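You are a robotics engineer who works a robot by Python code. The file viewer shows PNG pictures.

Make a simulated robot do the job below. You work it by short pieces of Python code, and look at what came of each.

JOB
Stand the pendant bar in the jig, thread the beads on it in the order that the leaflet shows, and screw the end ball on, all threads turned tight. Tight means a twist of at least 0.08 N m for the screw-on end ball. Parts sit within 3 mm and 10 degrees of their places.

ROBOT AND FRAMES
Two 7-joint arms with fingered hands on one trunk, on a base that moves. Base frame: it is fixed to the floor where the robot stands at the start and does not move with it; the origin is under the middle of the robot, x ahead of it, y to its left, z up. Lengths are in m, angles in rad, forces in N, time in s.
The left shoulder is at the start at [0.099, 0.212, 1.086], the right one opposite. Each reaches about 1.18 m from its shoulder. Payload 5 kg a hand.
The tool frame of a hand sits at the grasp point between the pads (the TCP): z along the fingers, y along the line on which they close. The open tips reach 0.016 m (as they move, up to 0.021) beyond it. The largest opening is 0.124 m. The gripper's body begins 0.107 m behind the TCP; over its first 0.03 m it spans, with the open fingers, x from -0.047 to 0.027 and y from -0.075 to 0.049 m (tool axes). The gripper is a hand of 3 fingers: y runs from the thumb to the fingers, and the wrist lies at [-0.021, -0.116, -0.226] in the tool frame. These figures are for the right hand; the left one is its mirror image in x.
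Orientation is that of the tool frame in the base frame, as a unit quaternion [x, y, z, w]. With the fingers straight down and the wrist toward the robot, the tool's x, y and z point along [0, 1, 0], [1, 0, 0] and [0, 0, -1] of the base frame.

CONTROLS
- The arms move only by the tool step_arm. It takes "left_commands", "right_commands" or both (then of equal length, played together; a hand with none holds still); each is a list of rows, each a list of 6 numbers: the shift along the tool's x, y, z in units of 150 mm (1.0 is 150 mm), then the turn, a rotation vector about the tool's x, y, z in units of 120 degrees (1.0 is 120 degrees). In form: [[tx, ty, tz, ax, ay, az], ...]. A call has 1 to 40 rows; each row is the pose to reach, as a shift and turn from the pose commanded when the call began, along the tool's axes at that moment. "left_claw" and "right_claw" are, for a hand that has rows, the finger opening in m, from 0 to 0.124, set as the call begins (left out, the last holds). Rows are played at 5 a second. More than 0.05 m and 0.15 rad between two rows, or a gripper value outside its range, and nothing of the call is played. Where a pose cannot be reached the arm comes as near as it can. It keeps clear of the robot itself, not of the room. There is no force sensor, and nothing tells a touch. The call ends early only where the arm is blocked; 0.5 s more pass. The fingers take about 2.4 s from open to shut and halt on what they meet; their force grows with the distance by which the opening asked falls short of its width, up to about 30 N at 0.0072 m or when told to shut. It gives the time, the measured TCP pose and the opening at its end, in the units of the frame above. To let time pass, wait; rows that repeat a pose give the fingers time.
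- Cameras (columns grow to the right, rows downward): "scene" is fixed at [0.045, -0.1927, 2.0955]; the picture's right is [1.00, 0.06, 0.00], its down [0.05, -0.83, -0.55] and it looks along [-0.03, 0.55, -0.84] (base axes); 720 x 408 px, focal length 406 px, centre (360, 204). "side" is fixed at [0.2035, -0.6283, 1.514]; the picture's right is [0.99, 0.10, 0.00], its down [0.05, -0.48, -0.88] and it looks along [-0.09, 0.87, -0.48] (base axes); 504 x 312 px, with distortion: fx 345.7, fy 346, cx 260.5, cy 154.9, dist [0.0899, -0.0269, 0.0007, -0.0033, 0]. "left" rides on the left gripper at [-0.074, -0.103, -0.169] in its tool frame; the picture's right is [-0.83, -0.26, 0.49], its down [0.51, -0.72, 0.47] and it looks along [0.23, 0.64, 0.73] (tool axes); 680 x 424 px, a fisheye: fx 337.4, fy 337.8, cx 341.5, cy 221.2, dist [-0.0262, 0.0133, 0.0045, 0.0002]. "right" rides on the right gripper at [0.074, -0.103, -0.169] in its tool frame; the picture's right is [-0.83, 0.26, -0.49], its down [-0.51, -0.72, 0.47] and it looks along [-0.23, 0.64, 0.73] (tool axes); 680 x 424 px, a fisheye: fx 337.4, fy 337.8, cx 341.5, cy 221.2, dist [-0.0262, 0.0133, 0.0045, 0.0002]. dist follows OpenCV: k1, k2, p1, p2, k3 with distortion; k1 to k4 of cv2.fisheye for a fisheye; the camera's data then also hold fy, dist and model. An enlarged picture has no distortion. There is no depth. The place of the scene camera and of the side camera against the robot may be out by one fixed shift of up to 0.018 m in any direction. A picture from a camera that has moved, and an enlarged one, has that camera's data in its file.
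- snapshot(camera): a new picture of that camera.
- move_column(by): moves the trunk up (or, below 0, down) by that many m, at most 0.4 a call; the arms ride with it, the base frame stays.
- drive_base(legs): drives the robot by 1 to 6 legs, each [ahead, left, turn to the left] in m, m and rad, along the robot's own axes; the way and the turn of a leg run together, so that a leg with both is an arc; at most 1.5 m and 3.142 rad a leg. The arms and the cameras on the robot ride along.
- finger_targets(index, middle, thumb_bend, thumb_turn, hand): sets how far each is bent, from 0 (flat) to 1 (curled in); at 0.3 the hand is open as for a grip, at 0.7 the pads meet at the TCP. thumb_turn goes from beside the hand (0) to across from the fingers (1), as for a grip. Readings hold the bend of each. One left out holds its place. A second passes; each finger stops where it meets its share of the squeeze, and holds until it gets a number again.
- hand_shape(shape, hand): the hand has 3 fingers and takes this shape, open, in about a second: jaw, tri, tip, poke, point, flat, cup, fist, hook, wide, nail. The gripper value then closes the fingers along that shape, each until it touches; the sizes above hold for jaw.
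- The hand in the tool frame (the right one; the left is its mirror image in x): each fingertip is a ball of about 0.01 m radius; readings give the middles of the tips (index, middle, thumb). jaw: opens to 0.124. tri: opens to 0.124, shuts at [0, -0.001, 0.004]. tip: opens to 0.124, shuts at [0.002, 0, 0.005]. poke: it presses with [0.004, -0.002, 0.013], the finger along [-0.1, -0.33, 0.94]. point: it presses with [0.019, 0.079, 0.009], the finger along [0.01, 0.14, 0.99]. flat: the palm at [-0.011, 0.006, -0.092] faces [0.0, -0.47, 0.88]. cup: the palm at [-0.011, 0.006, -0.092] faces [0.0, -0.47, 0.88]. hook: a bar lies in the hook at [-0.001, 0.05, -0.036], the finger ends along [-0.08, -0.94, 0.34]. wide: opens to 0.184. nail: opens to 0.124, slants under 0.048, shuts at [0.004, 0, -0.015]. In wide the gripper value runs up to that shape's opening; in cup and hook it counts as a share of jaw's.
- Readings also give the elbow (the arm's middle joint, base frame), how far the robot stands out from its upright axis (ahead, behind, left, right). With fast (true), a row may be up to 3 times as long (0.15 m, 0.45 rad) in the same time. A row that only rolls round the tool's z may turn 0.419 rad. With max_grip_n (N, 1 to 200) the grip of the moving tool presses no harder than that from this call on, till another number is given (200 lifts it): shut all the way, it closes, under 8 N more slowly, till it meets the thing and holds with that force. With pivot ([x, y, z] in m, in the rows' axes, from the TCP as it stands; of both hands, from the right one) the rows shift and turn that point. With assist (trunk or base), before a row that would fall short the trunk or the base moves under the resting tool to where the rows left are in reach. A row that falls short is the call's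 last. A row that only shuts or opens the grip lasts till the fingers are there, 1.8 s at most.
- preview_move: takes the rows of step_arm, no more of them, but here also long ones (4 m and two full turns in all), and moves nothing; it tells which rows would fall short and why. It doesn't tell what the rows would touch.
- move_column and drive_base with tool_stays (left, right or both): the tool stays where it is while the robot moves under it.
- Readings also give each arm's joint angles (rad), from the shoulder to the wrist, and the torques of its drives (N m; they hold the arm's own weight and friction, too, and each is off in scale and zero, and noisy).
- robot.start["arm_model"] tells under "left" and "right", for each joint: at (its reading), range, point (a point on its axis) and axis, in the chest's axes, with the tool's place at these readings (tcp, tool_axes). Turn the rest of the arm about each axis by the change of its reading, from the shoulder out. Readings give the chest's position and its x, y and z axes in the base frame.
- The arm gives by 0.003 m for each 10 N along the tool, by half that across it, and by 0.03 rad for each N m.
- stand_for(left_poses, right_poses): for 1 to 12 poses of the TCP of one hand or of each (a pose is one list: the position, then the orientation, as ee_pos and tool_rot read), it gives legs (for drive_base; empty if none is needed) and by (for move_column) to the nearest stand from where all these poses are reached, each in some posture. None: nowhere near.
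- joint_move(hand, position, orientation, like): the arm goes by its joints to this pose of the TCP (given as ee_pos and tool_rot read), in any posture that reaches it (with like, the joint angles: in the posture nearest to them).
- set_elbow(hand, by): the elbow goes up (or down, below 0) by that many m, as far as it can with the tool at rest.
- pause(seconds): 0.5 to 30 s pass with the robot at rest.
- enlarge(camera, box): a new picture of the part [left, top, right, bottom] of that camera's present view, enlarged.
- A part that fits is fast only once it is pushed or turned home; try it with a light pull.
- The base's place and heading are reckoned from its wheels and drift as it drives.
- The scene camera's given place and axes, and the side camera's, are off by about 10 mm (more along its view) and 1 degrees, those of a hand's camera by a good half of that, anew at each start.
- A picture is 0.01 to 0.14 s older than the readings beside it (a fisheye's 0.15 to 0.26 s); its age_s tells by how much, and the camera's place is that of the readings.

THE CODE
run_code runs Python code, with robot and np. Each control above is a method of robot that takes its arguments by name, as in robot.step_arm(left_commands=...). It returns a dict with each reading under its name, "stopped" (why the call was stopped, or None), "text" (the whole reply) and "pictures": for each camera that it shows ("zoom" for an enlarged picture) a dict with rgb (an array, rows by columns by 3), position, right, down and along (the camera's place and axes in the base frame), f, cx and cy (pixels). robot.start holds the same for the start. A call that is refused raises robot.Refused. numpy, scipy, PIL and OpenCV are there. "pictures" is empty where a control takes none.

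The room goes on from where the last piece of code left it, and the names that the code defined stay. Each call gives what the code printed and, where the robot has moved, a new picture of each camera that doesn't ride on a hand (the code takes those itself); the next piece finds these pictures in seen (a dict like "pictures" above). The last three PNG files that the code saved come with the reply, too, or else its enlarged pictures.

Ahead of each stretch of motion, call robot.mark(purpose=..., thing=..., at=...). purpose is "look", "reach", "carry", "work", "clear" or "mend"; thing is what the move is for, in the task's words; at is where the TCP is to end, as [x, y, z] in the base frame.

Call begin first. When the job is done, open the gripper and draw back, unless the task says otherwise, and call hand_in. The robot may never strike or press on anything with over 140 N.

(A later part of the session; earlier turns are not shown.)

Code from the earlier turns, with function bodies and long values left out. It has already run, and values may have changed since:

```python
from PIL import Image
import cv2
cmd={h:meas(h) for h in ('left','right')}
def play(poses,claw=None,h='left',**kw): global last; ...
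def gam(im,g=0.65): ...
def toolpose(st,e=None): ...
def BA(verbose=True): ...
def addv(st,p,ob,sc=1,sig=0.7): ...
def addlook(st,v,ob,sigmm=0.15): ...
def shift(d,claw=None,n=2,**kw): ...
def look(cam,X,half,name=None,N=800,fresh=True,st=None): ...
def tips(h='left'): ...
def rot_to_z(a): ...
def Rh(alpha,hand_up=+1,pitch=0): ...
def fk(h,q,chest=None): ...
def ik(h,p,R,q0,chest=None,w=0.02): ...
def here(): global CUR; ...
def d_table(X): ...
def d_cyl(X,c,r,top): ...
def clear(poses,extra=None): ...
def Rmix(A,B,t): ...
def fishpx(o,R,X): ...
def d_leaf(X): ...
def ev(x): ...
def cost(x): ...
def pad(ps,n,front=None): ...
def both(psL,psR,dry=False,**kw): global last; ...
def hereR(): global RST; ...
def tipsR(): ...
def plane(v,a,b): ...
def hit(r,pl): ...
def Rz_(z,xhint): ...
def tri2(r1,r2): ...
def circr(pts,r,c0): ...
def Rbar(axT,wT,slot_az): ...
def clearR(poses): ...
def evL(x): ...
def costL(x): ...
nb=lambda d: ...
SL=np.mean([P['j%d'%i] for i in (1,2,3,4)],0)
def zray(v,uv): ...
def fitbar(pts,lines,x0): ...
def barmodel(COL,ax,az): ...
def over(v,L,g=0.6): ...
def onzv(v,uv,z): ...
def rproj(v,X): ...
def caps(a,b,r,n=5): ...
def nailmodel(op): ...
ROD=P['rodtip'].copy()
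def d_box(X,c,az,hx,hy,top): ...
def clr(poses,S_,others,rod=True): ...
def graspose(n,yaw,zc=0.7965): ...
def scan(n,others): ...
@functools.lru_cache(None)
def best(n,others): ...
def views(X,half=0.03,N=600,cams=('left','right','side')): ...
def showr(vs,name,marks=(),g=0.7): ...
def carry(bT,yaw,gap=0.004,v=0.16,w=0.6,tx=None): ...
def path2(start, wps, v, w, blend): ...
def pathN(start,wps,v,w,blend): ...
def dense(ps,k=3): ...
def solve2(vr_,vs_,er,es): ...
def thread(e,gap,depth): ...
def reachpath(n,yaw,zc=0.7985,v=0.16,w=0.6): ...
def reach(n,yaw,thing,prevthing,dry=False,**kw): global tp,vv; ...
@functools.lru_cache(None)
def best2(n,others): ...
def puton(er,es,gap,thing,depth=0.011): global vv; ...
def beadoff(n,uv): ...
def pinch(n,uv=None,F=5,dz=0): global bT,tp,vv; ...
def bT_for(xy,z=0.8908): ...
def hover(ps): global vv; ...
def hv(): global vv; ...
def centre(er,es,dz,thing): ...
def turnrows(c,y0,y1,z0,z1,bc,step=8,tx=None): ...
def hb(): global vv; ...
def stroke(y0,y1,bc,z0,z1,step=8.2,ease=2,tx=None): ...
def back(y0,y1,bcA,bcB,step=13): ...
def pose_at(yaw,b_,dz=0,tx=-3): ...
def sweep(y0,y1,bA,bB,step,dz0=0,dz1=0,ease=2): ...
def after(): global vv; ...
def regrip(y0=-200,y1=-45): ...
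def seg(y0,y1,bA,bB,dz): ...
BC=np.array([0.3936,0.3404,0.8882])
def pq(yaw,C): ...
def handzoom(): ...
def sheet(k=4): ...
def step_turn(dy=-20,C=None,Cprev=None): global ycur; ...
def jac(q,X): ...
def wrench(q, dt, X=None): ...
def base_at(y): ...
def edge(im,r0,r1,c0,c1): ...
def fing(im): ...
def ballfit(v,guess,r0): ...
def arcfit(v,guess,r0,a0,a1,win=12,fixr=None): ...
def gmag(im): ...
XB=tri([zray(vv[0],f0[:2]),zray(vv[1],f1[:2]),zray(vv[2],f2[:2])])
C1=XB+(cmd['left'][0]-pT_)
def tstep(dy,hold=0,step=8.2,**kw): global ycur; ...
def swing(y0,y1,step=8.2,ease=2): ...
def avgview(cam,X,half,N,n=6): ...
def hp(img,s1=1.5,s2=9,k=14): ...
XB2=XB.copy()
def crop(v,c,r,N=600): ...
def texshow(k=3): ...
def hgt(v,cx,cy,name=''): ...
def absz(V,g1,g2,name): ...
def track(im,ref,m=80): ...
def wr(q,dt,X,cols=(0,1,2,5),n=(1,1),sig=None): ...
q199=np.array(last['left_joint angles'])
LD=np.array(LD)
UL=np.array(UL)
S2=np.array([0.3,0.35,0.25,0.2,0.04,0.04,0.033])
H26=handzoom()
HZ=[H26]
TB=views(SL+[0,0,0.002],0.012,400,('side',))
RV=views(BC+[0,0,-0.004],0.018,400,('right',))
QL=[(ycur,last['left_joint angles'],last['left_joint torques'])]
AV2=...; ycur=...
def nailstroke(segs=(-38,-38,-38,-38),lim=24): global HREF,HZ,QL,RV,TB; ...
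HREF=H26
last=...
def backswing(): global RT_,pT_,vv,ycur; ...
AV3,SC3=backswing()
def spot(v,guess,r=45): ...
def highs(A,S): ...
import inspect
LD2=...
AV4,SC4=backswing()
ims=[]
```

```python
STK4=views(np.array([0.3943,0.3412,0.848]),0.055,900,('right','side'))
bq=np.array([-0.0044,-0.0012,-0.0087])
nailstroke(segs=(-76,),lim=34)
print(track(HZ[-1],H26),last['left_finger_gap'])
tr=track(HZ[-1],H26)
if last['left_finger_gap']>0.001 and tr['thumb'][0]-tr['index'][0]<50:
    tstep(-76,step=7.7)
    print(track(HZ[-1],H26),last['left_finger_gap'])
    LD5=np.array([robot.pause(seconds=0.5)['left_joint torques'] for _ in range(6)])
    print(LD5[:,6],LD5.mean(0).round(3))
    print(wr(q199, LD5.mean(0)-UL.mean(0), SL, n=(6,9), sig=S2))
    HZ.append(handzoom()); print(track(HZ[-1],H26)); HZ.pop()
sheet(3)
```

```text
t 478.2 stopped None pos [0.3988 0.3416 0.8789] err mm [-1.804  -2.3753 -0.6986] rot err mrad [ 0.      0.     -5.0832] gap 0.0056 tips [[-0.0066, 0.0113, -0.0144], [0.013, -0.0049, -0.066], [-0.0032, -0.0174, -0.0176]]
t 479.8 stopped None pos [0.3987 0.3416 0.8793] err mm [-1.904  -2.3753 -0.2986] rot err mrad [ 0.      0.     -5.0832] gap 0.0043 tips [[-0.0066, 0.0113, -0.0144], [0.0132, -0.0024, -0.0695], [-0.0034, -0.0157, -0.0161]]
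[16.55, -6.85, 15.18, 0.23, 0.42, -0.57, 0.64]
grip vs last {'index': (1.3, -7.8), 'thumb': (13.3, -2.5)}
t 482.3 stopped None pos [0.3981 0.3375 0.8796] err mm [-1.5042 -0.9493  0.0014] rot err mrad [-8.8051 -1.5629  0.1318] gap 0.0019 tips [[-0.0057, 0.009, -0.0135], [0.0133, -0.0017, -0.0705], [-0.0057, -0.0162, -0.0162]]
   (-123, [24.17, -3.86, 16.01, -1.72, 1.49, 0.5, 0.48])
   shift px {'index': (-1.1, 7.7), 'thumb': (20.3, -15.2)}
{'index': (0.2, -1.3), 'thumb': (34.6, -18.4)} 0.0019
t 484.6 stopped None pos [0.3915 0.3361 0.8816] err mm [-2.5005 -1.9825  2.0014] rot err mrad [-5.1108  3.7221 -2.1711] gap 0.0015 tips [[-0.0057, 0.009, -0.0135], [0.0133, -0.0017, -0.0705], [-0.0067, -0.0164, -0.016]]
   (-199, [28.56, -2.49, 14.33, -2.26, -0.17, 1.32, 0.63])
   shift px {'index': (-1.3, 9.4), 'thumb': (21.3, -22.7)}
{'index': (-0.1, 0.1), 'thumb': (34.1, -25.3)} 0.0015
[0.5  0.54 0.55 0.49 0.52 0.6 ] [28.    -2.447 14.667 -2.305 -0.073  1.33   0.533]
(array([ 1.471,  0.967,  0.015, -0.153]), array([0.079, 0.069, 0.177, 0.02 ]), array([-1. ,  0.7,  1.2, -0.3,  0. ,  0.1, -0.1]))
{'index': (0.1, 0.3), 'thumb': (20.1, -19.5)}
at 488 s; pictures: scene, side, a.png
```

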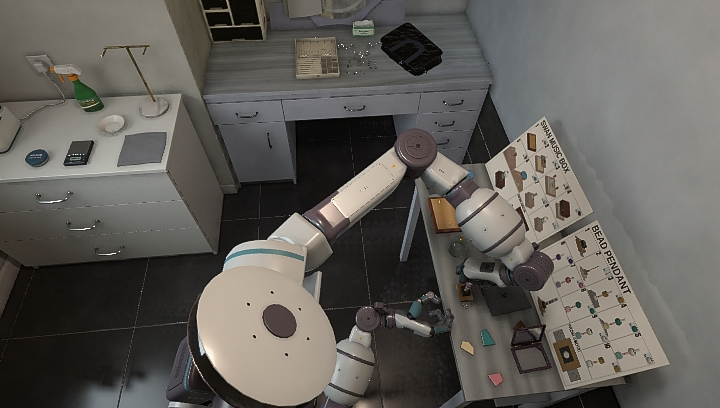

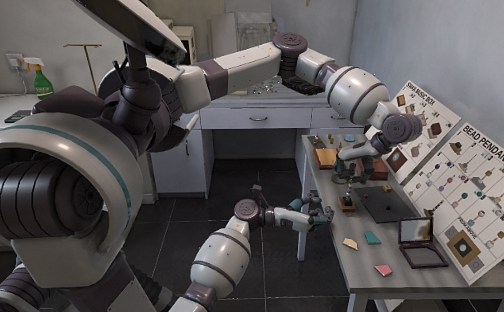

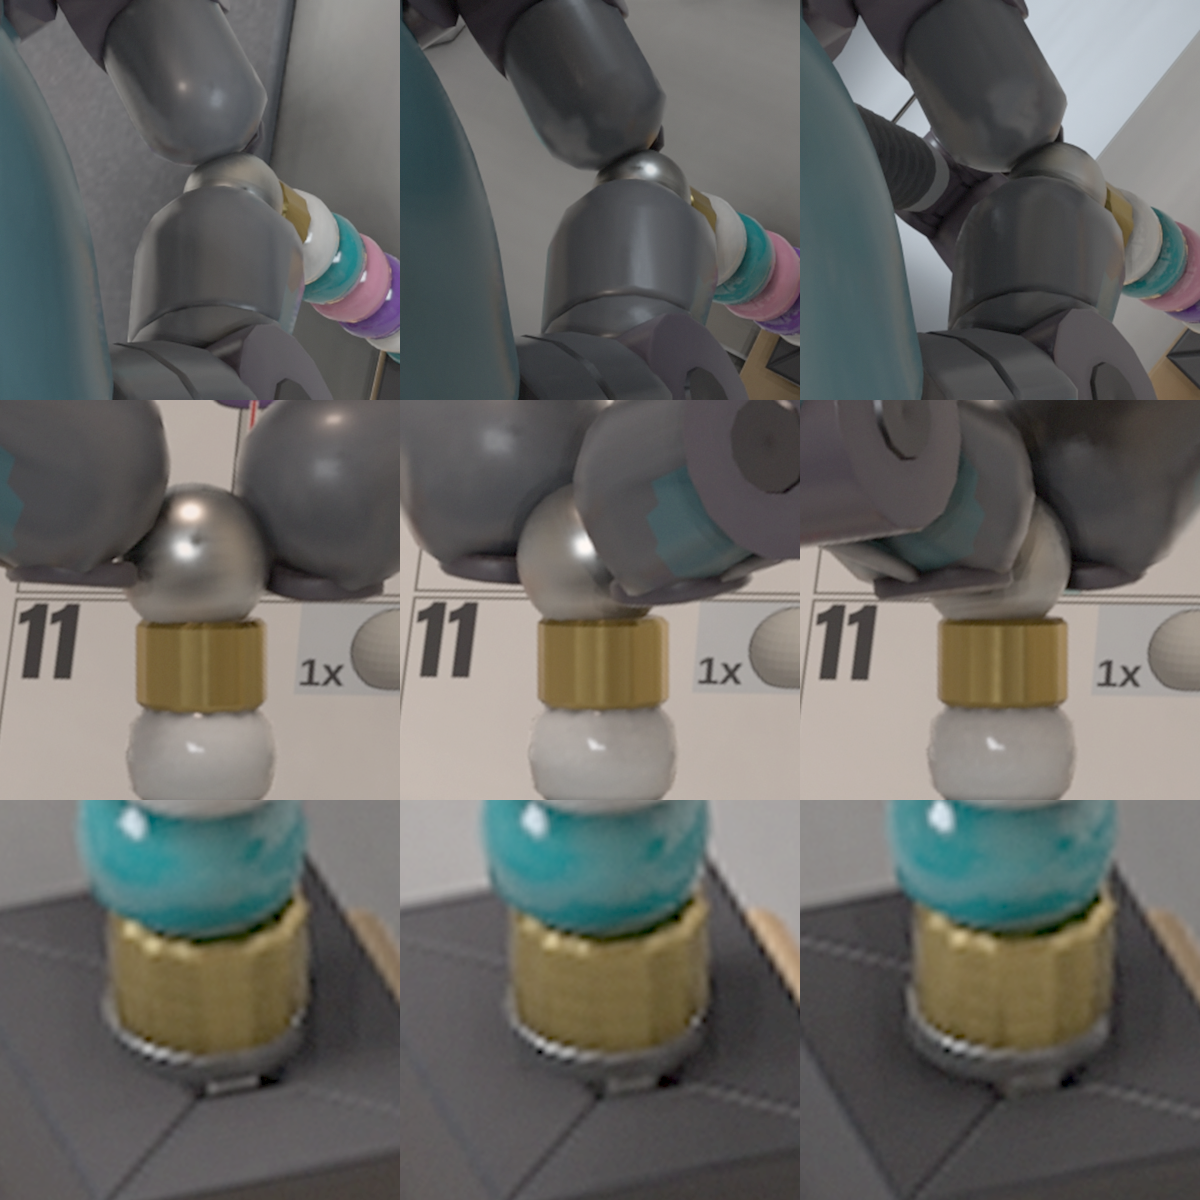

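```python
AV5,SC5=backswing()
print(highs(AV3,SC3),highs(AV4,SC4),highs(AV5,SC5))
STK5=views(np.array([0.3943,0.3412,0.848]),0.055,900,('right','side'))
Image.fromarray(np.vstack([np.hstack([gam(STK4[0]['rgb'],0.7)[:,250:650],gam(STK5[0]['rgb'],0.7)[:,250:650],gam(STK4[1]['rgb'],0.7)[:,250:650],gam(STK5[1]['rgb'],0.7)[:,250:650]])])).save('b.png')
```

```text
21 every row is in reach
t 489.2 stopped None pos [0.392  0.3363 0.8815] err mm [-2.0005 -1.7825  1.9014] rot err mrad [-2.324   3.2581 -1.0109] gap 0.023 tips [[-0.0047, 0.0203, -0.0154], [0.0138, -0.004, -0.0582], [-0.0034, -0.0218, -0.0158]]
[27.48, -3.09, 14.06, -1.76, 0.57, 1.42, 0.55]
t 494.3 stopped None pos [0.3989 0.3432 0.8812] err mm [-1.704  -0.7753  1.6014] rot err mrad [-1.8602 -0.7327 -1.3591] gap 0.024 tips [[-0.0047, 0.0203, -0.0154], [0.0125, -0.003, -0.0567], [-0.0034, -0.0218, -0.0158]]
[17.03, -7.17, 16.67, 0.04, 0.61, -0.76, 0.46]
L119 tool at [0.3984 0.3433 0.8802] read-cmd [-2.3963 -0.9371  0.9907]
now r 6.91  top 5.60  bottom 13.67  mid 9.64
now [320.6 330.3  92.2] [324.  337.2  92.3] [394.62 341.29 886.82] z by right 887.63
right grain diff 0.8578703703703704
side grain diff 0.8121083333333333
scene grain diff 0.7682537037037037
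[392.2202 339.8616 890.43  ] [392.1437 339.8365 890.3022] [392.2725 340.1304 890.1366]
at 494 s; pictures: scene, side, a.png, b.png
```

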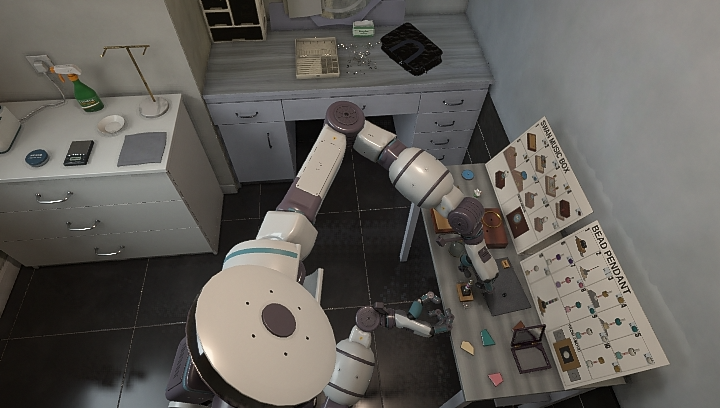

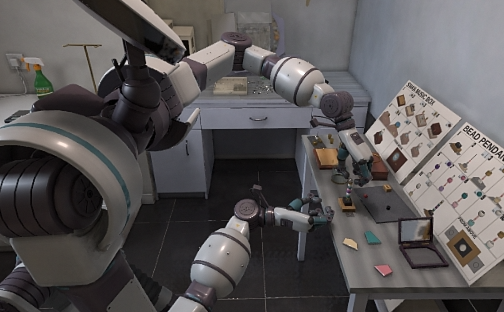

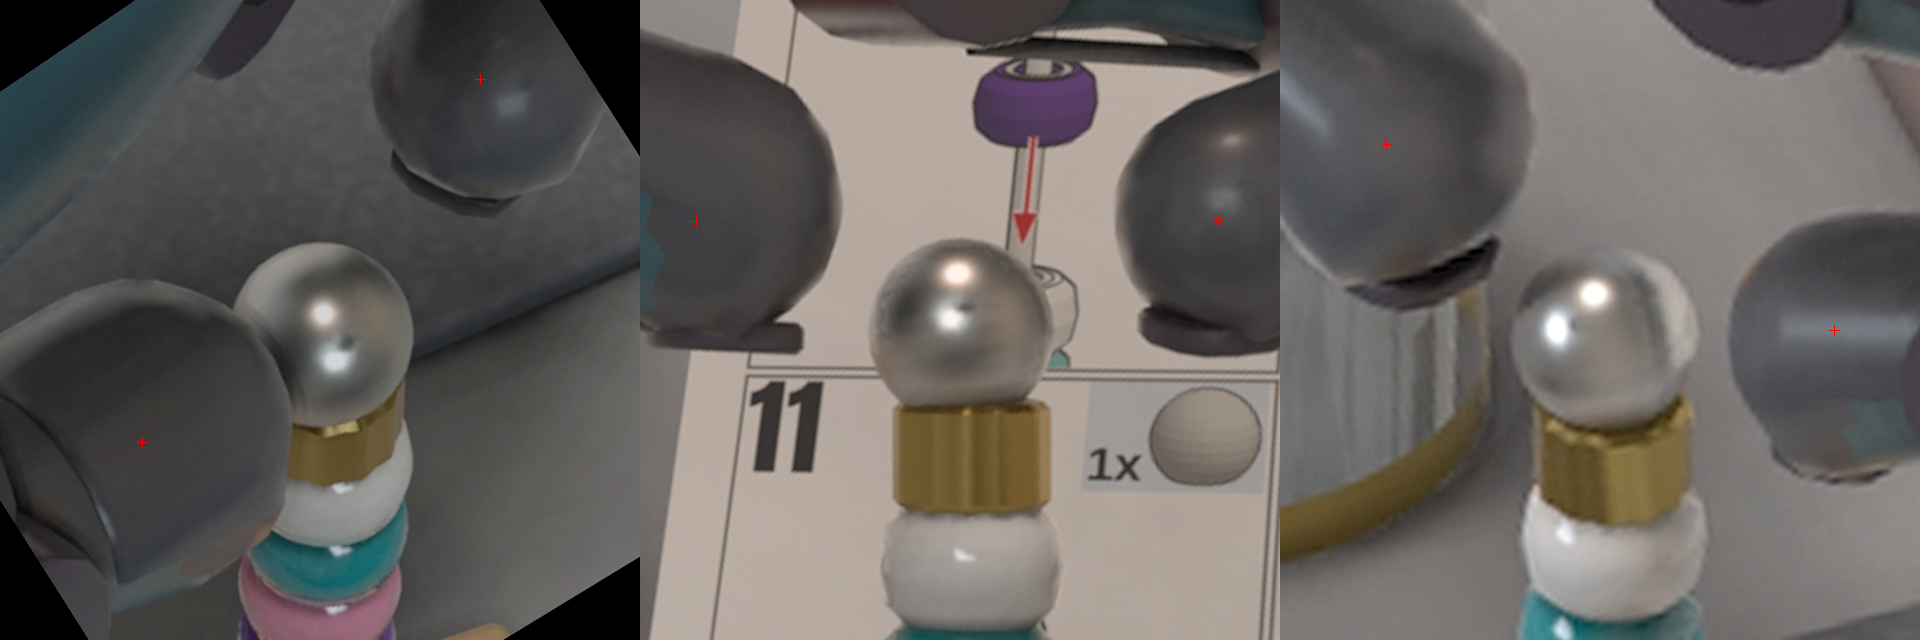

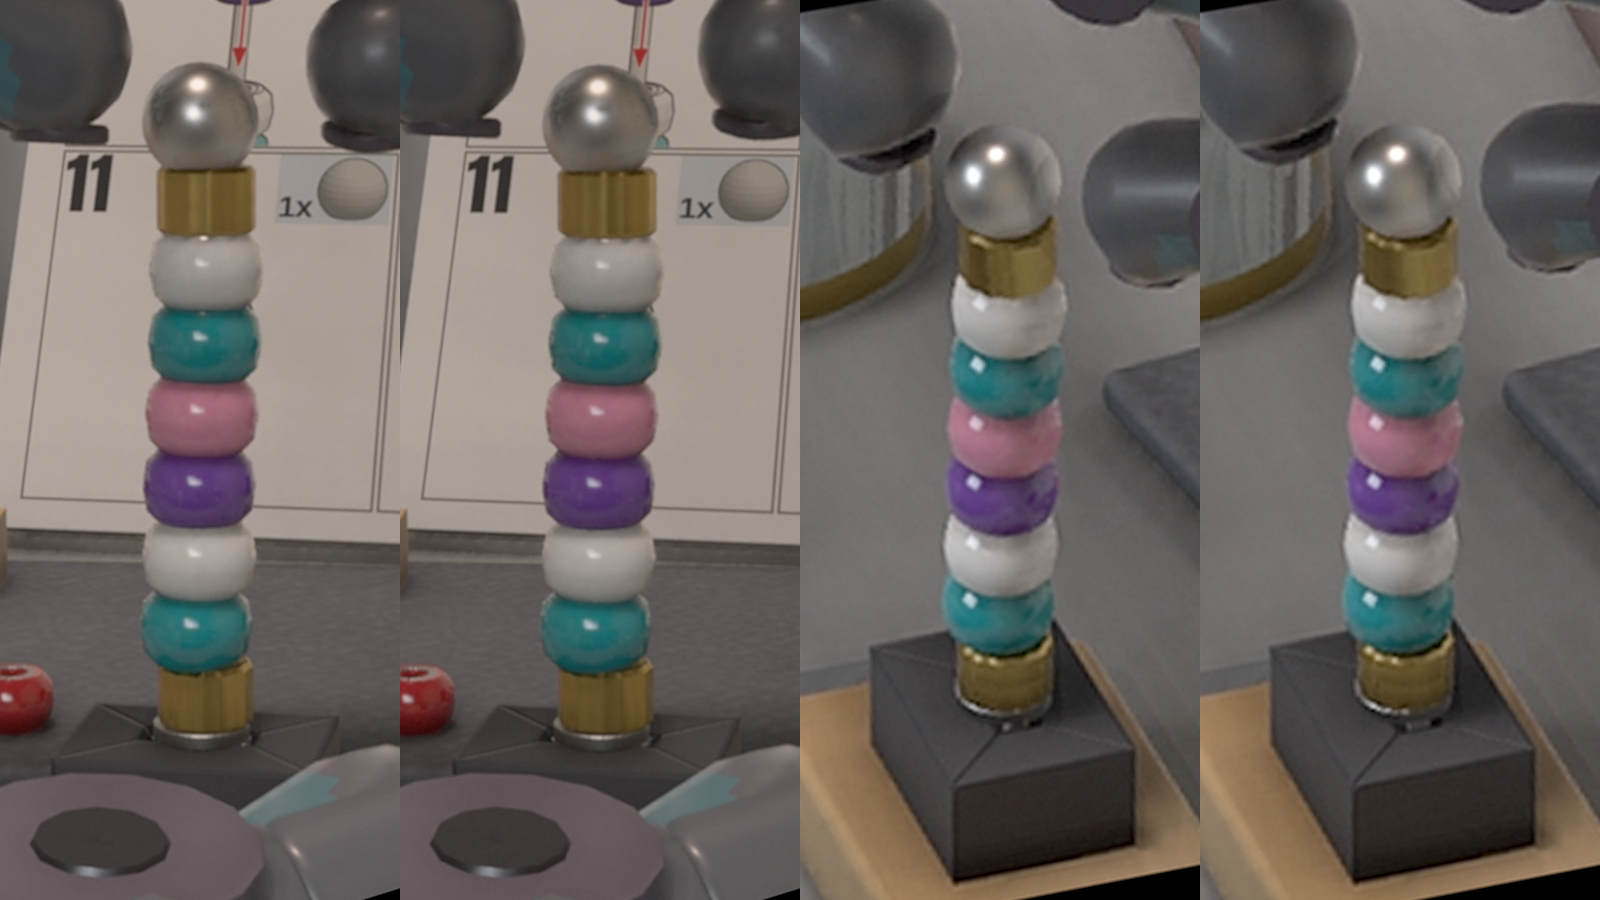

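```python
print('ROD',ROD,'SL',SL,'BC',BC,'XB2',XB2)
import os,glob
print(sorted(glob.glob('*')))
out=[]
for k,v in list(globals().items()):
    if k.startswith('_'): continue
    if isinstance(v,np.ndarray) and v.ndim==3: out.append((k,v.shape))
    elif isinstance(v,dict) and 'rgb' in v: out.append((k,'view',v['rgb'].shape))
    elif isinstance(v,(list,tuple)) and len(v) and isinstance(v[0],dict) and 'rgb' in v[0]: out.append((k,'views',len(v),v[0]['rgb'].shape))
print(out)
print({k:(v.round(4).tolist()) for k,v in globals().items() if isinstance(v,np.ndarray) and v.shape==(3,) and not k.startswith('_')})
p=robot.snapshot(camera='right')['pictures']['right']['rgb']
Image.fromarray(gam(p,0.7)).resize((1360,848)).save('a.png')
```

```text
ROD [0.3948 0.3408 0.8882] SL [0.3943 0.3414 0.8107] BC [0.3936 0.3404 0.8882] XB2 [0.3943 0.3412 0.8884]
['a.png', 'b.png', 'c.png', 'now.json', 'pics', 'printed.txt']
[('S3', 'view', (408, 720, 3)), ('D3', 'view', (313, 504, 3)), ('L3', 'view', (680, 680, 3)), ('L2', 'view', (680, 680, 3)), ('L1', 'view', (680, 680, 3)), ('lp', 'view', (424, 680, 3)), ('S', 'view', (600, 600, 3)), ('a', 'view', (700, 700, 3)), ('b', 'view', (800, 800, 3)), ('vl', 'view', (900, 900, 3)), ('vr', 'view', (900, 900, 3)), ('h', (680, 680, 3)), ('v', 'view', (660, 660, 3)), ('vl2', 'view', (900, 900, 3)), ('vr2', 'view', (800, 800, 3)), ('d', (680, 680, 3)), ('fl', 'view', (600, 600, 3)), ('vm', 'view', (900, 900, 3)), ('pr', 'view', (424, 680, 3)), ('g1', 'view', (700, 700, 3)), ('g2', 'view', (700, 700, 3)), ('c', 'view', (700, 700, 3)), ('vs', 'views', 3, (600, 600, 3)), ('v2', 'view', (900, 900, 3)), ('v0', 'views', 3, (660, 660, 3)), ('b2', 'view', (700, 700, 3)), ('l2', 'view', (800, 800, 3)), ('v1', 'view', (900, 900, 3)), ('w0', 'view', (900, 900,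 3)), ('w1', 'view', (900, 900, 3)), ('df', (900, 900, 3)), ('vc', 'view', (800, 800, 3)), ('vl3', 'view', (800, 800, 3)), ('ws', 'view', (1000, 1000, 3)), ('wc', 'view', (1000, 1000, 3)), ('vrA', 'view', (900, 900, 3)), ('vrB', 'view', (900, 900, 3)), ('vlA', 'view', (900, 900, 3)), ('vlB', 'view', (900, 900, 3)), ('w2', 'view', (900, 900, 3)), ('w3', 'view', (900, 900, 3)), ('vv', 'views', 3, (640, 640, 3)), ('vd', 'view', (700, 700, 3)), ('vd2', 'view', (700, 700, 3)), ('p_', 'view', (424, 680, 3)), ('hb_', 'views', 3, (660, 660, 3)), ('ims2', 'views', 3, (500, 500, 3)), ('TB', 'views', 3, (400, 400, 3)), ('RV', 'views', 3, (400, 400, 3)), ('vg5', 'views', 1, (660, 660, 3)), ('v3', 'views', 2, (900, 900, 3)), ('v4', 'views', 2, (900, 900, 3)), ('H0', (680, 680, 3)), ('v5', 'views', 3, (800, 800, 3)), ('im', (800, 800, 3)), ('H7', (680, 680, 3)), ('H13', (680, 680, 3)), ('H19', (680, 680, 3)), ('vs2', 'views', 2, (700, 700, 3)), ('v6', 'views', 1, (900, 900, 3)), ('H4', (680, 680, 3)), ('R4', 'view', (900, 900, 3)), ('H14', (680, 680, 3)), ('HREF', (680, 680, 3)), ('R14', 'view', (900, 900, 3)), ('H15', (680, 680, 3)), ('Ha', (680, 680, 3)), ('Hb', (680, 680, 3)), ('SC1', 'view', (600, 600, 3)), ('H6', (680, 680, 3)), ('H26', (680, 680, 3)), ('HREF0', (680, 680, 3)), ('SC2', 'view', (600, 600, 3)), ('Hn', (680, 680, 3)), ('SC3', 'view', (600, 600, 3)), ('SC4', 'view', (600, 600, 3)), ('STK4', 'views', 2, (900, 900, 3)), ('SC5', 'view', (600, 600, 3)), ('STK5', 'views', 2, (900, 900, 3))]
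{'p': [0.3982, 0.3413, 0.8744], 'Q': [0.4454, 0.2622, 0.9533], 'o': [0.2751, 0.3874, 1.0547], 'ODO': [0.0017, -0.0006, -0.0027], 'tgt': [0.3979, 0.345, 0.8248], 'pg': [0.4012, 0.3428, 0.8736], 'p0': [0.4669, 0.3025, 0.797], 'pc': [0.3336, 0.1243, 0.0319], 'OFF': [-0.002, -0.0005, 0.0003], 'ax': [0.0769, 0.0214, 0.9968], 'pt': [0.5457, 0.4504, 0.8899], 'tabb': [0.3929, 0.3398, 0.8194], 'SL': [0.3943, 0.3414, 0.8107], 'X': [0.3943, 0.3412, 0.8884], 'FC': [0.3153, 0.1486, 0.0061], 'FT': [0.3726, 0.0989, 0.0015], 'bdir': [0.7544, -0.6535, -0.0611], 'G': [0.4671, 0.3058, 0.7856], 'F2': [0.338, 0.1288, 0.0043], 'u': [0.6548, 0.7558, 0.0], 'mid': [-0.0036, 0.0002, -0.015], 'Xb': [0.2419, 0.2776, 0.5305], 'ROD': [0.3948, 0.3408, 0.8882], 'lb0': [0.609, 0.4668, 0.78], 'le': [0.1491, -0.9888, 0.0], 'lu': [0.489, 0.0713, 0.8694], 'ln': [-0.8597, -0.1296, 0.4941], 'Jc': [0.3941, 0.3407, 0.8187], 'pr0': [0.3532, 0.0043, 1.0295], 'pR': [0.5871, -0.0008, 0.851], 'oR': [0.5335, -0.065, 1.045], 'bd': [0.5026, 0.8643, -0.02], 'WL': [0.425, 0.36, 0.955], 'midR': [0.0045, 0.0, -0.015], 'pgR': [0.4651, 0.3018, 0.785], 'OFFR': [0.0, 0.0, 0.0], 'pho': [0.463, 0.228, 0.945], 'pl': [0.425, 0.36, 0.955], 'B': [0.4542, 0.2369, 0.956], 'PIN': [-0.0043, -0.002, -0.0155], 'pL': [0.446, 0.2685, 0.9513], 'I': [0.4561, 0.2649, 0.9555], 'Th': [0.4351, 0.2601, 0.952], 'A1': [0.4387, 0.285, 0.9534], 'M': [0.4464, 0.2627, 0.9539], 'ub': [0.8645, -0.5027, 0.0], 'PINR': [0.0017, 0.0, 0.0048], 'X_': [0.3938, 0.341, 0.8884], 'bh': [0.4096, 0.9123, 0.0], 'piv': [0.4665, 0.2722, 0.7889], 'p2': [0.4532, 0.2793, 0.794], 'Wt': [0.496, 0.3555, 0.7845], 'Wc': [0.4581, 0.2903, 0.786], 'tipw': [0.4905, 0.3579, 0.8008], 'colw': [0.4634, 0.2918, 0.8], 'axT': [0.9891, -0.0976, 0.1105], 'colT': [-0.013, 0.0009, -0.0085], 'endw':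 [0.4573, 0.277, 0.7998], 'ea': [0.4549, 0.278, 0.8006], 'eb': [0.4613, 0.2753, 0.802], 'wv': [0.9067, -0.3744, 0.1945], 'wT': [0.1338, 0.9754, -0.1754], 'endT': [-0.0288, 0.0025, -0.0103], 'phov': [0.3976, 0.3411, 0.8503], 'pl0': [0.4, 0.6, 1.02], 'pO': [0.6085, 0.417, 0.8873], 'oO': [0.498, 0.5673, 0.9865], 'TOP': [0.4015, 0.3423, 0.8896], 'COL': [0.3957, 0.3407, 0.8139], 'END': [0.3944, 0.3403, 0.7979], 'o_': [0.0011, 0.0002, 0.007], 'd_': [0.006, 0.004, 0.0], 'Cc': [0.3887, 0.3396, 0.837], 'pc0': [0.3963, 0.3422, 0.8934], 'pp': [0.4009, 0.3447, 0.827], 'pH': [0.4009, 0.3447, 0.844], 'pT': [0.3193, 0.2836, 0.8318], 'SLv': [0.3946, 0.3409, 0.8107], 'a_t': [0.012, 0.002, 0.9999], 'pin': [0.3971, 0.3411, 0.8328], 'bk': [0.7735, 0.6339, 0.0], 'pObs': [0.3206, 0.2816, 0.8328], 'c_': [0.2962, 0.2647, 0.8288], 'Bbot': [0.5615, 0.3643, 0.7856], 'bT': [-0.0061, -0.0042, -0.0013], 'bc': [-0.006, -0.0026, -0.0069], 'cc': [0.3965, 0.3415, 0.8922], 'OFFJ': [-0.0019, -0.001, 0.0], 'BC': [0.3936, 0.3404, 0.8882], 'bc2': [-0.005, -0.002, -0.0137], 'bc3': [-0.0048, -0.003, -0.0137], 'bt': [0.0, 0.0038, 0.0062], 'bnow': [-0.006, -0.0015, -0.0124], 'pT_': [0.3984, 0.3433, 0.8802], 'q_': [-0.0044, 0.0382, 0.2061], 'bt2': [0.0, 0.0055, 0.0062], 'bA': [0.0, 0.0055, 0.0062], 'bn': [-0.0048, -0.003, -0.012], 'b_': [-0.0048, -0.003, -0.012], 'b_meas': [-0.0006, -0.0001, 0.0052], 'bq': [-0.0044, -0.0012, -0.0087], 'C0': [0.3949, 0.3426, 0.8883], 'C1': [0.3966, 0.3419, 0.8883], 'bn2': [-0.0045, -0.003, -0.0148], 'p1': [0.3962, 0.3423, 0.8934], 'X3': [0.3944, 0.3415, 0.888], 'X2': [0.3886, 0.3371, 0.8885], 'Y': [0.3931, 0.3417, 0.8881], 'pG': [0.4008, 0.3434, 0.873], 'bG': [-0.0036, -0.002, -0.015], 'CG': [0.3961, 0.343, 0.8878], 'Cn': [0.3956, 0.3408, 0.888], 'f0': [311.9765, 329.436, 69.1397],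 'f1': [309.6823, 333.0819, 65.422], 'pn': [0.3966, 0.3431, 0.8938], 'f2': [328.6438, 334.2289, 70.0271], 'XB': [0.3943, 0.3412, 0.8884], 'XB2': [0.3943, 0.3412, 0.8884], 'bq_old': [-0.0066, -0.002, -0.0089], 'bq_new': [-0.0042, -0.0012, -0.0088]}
at 494 s; pictures: a.png
```

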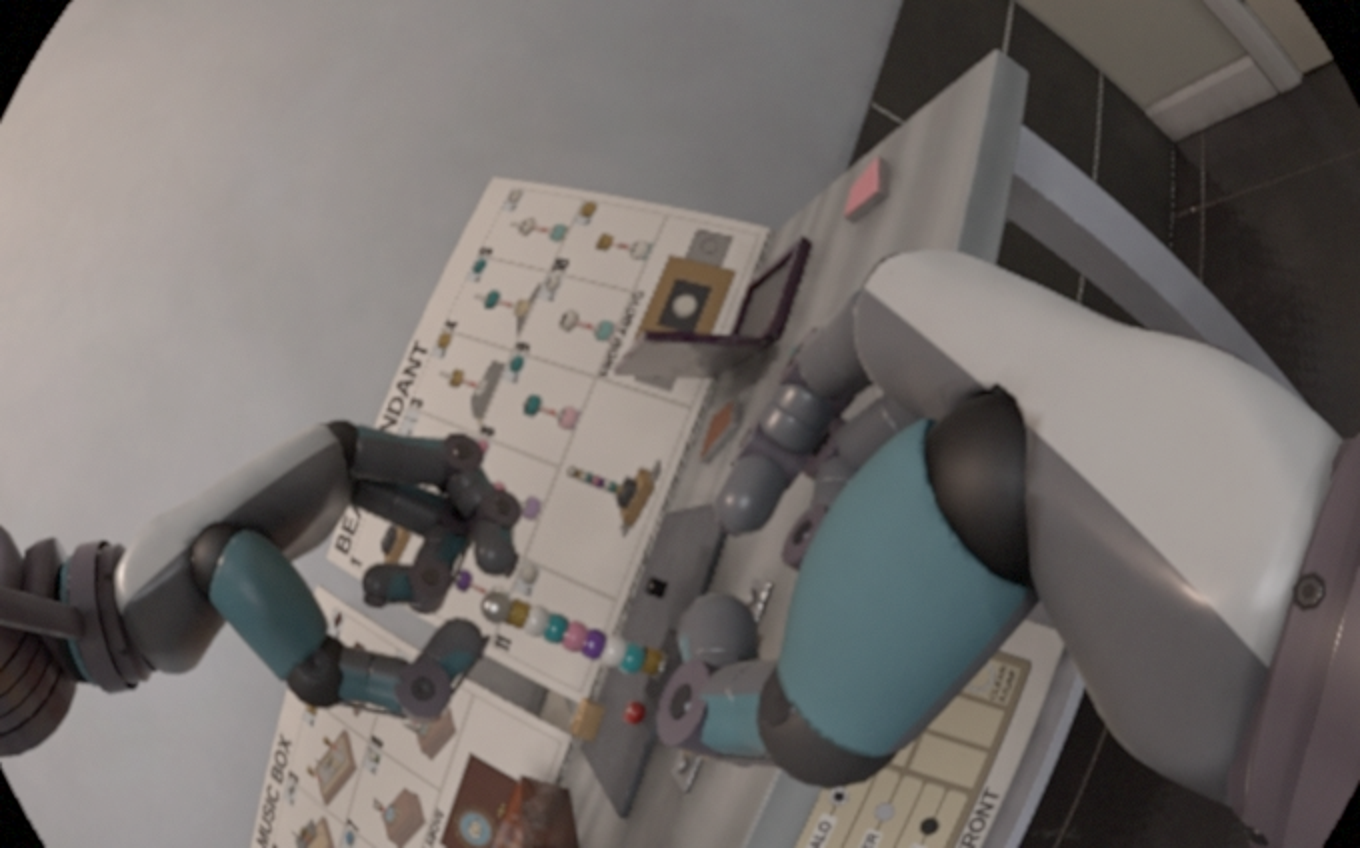

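```python
z=robot.enlarge(camera='right',box=[275,215,335,275])['pictures']['zoom']['rgb']
print(z.shape)
s=robot.enlarge(camera='scene',box=[530,300,600,370])['pictures']['zoom']['rgb']
d=robot.enlarge(camera='side',box=[405,180,485,260])['pictures']['zoom']['rgb']
Image.fromarray(gam(z,0.8)).rotate(-68,resample=Image.BICUBIC).resize((1300,1300),Image.LANCZOS).save('a.png')
Image.fromarray(np.hstack([cv2.resize(s,(900,900)),cv2.resize(d,(900,900))])).save('b.png')
```

```text
(680, 680, 3)
at 494 s; pictures: a.png, b.png
```

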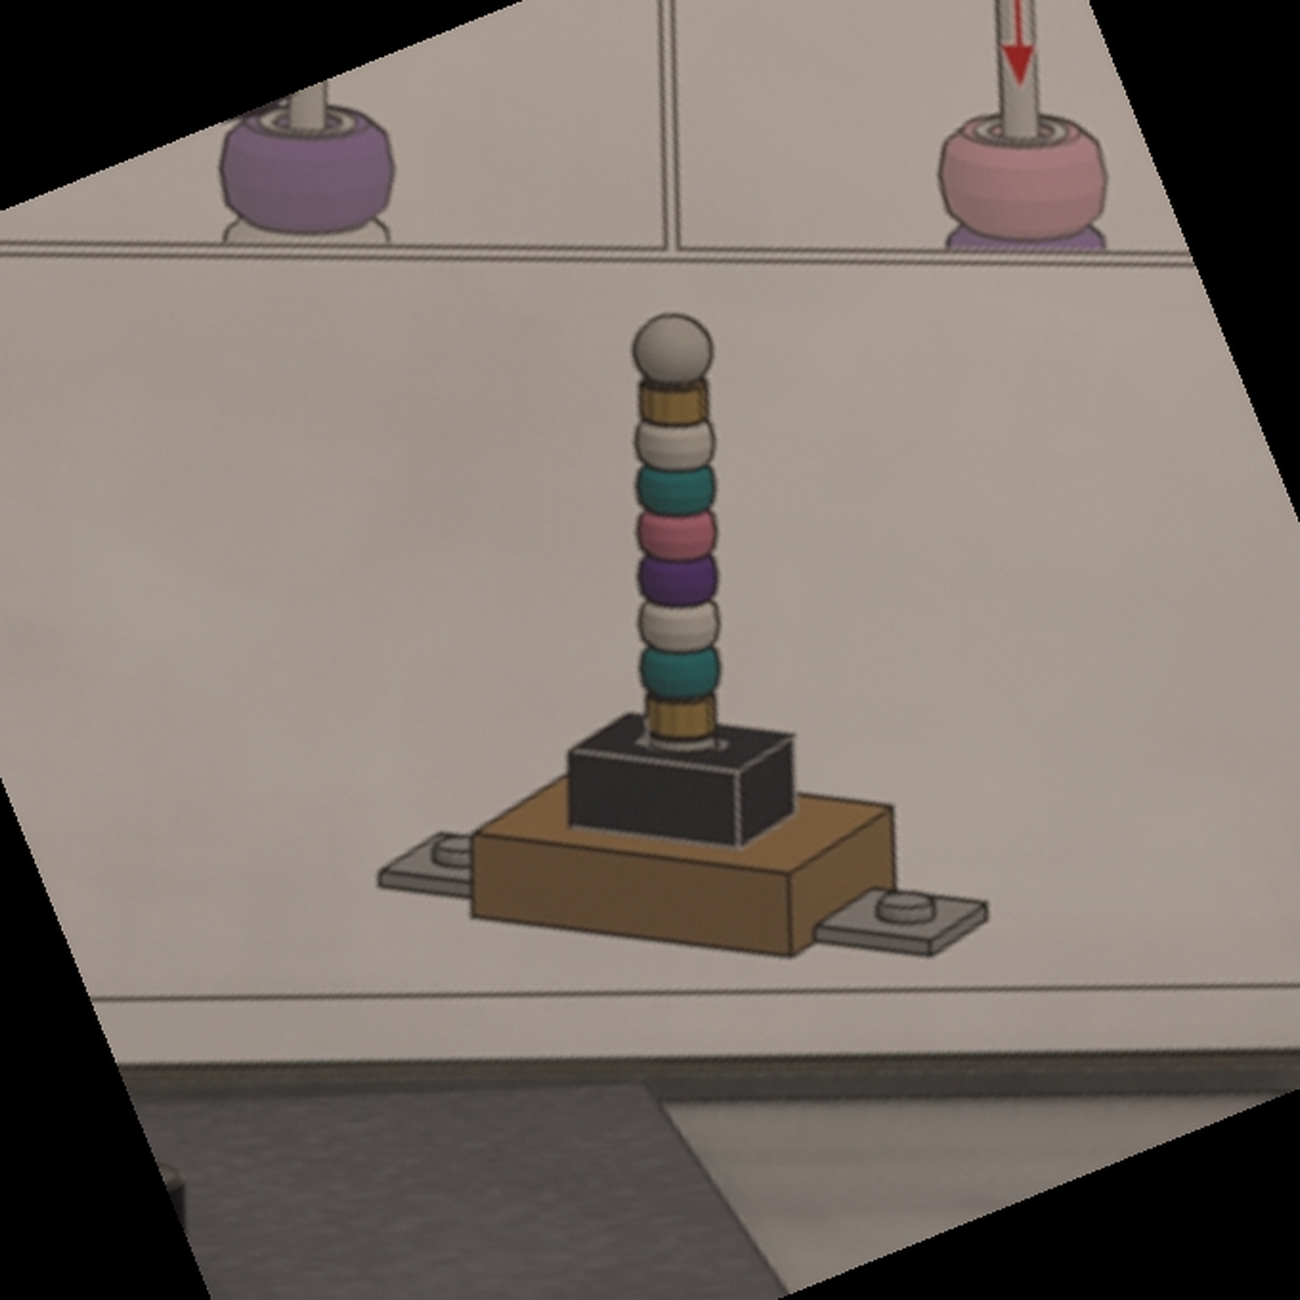

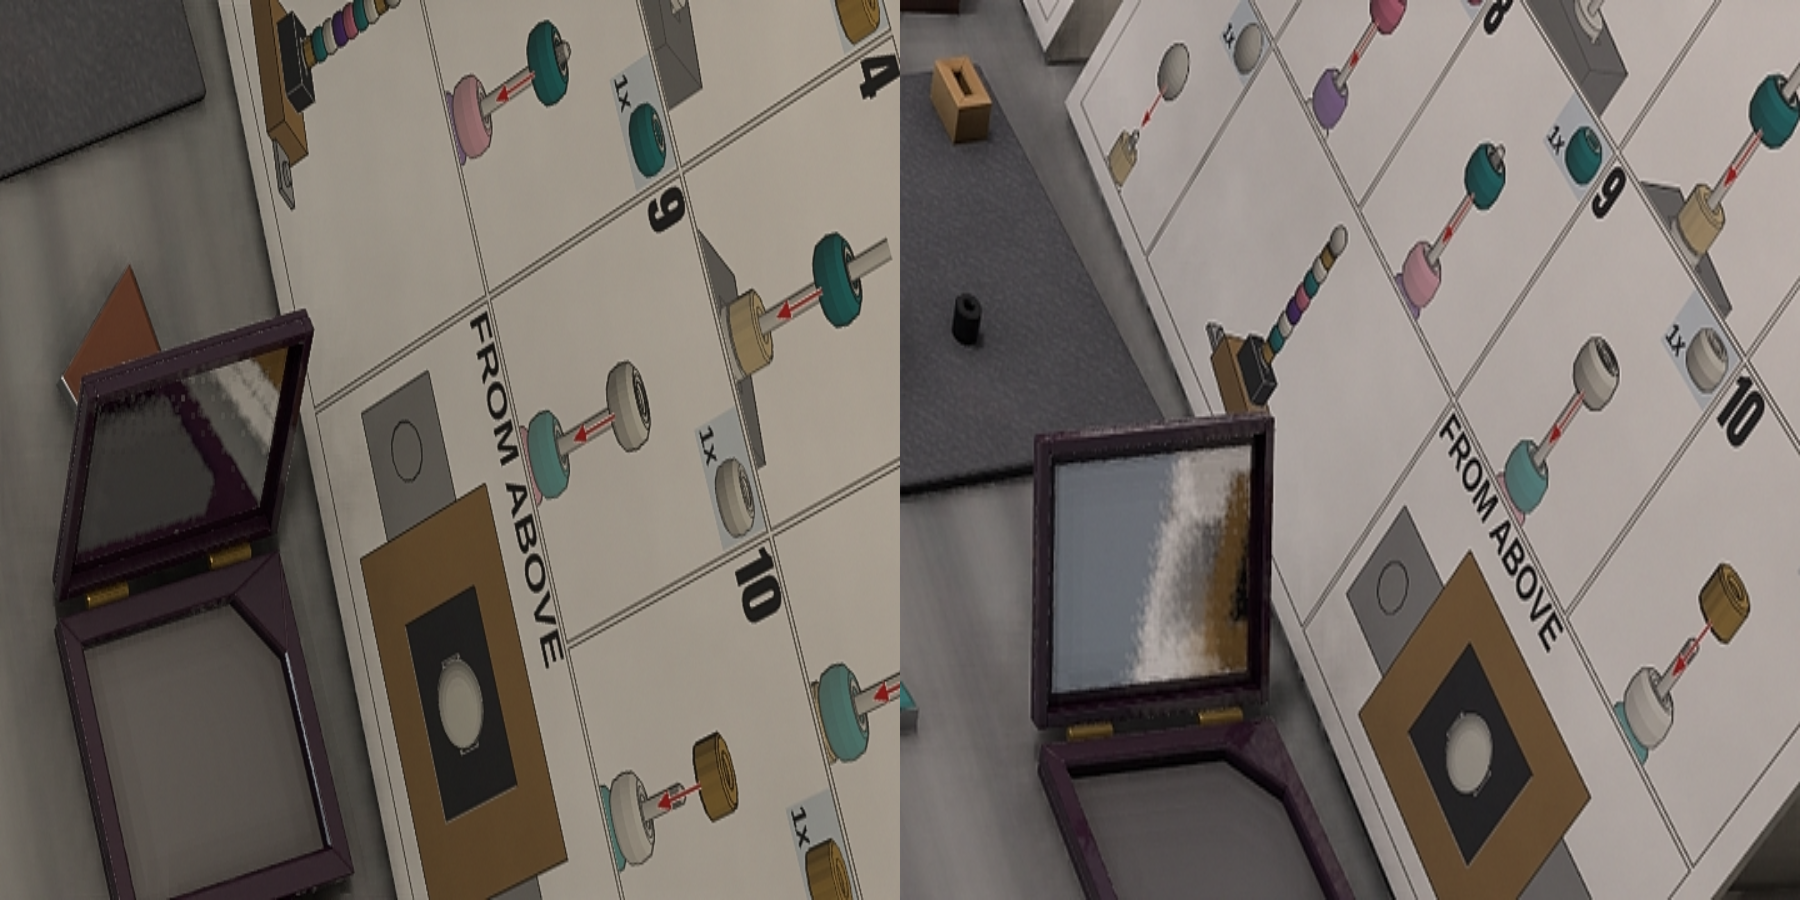

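```python
def stroke2(n=26):
    global HREF,HZ,TB,RV,QL
    robot.mark(purpose='work',thing='end ball',at=[float(x) for x in pq(-199,C1)[0]])
    play([pq(ycur,C1)]*2,claw=0.0,max_grip_n=6)
    play([cmd['left']]*5,claw=0.0,max_grip_n=n); print(last['left_joint torques'])
    HREF=handzoom(); print('grip vs H26',track(HREF,H26))
    HZ=[HREF]; TB=views(SL+[0,0,0.002],0.012,400,('side',)); RV=views(BC+[0,0,-0.004],0.018,400,('right',)); QL=[(ycur,last['left_joint angles'],last['left_joint torques'])]
    for dy in (-76,-76):
        if last['left_finger_gap']<0.0008: print('squirt?'); break
        tstep(dy,step=7.7); tr=track(HZ[-1],H26); print('   vs H26',tr)
        if tr['thumb'][0]-tr['index'][0]>58: print('high bend'); break
    sheet(3)
bq=np.array([-0.0044,-0.0012,-0.0093])
stroke2()
if ycur==-199:
    LD6=np.array([last['left_joint torques']]+[robot.pause(seconds=0.5)['left_joint torques'] for _ in range(3)])
    print(LD6[:,6],LD6.mean(0).round(3)); print(wr(q199, LD6.mean(0)-UL.mean(0), SL, n=(4,9), sig=S2)); print(track(handzoom(),H26))
```

```text
t 496.0 stopped None pos [0.3973 0.3429 0.8804] err mm [-3.304  -1.0753  1.4014] rot err mrad [-1.8602 -0.7327 -1.3591] gap 0.0071 tips [[-0.0066, 0.0125, -0.0145], [0.0128, -0.0049, -0.0641], [-0.0032, -0.0163, -0.0154]]
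t 497.2 stopped None pos [0.3973 0.3428 0.8808] err mm [-3.304  -1.1753  1.8014] rot err mrad [-1.8602 -0.7327 -1.3591] gap 0.005 tips [[-0.0062, 0.0104, -0.0144], [0.0129, -0.0034, -0.0718], [-0.0017, -0.0162, -0.0168]]
[16.53, -7.0, 15.18, 0.34, 0.41, -0.41, 0.51]
grip vs H26 {'index': (-6.6, -13.2), 'thumb': (5.9, -2.7)}
t 499.6 stopped None pos [0.3986 0.3375 0.8799] err mm [-1.0042 -0.9493  0.9014] rot err mrad [-6.3217 -0.2136  2.0497] gap 0.004 tips [[-0.0062, 0.0104, -0.0144], [0.0129, -0.0034, -0.0718], [-0.0066, -0.015, -0.0154]]
   (-123, [22.59, -2.65, 13.52, -1.54, 0.98, 0.76, 0.45])
   shift px {'index': (1.8, 2.1), 'thumb': (41.8, -33.3)}
   vs H26 {'index': (-6.0, -13.0), 'thumb': (47.3, -35.7)}
t 502.0 stopped None pos [0.3891 0.3366 0.8804] err mm [-4.9005 -1.4825  1.4014] rot err mrad [-1.856   6.0463 -6.5899] gap 0.0001 tips [[-0.0071, 0.0062, -0.0162], [0.0129, -0.0034, -0.0718], [-0.0015, -0.0075, -0.0188]]
   (-199, [28.73, -3.21, 15.14, -3.79, -1.18, 0.41, 0.5])
   shift px {'index': (13.6, 39.3), 'thumb': (-59.5, -80.0)}
   vs H26 {'index': (4.9, 22.2), 'thumb': (-55.1, -80.0)}
[0.5  0.49 0.5  0.52] [28.238 -3.168 15.508 -3.972 -1.228  0.377  0.502]
(array([ 5.965,  1.442, -1.755, -0.246]), array([0.09 , 0.078, 0.202, 0.023]), array([ 1.4,  2.2, -0.7,  2. , -0.2, -0.4,  0. ]))
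{'index': (14.9, 25.2), 'thumb': (-51.6, -80.0)}
at 504 s; pictures: scene, side, a.png
```

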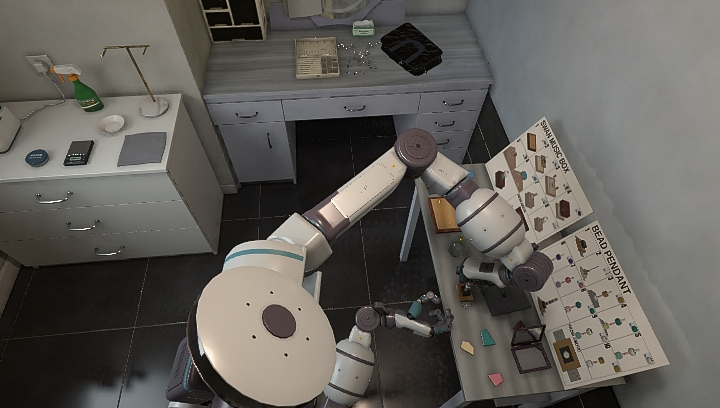

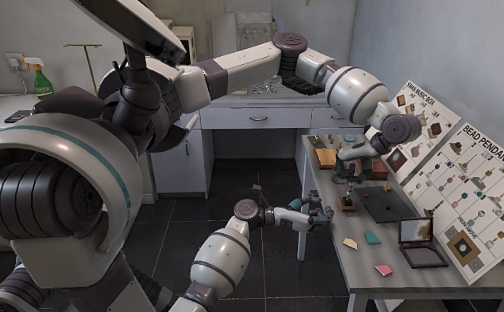

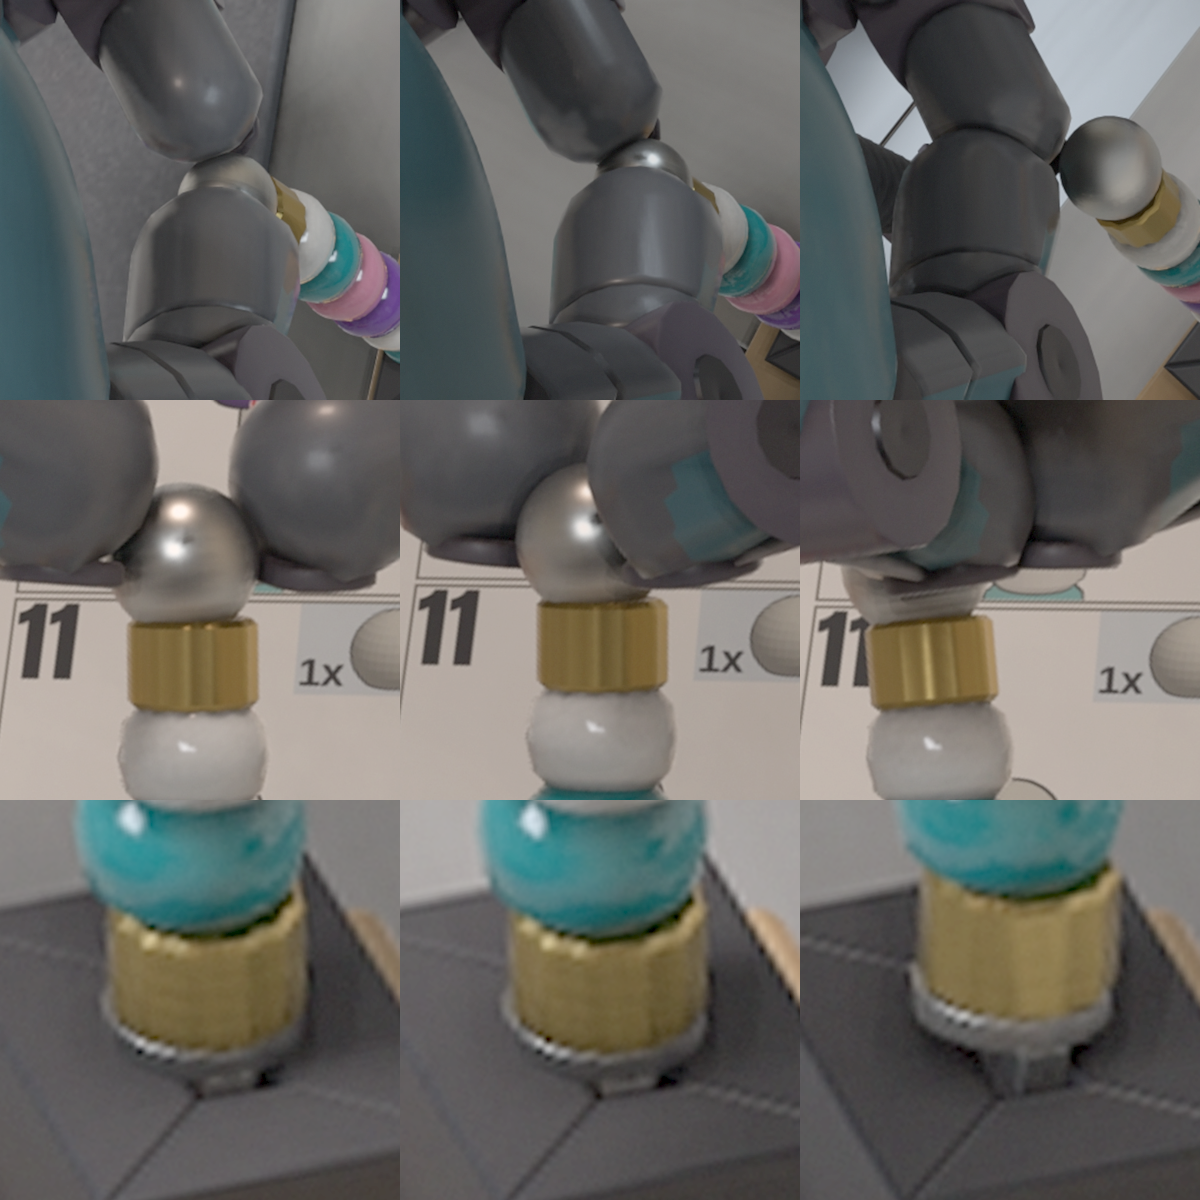

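```python
robot.mark(purpose='mend',thing='end ball',at=[float(x) for x in cmd['left'][0]])
play([cmd['left']]*2,claw=0.026); print(last['left_joint torques'])
here()
vv=views(XB,0.024,600); w=views(SL+[0,0,0.002],0.012,600,('side',))
showr(vv,'a.png',[]); 
STK6=views(np.array([0.3943,0.3412,0.848]),0.055,900,('right','side'))
Image.fromarray(np.hstack([gam(STK6[0]['rgb'],0.7)[:,250:650],gam(STK6[1]['rgb'],0.7)[:,250:650],cv2.resize(gam(w[0]['rgb'],0.6),(900,900))])).save('b.png')
```

```text
t 504.7 stopped None pos [0.3927 0.3371 0.8788] err mm [-1.3005 -0.9825 -0.1986] rot err mrad [-0.6944  4.4165 -2.1711] gap 0.0266 tips [[-0.0041, 0.0223, -0.0135], [0.012, -0.0041, -0.0564], [-0.0031, -0.0239, -0.0164]]
[26.91, -2.61, 14.39, -2.11, 0.57, 1.37, 0.66]
L120 tool at [0.3918 0.337  0.8792] read-cmd [-2.3783 -1.7447  0.1668]
at 505 s; pictures: scene, side, a.png, b.png
```

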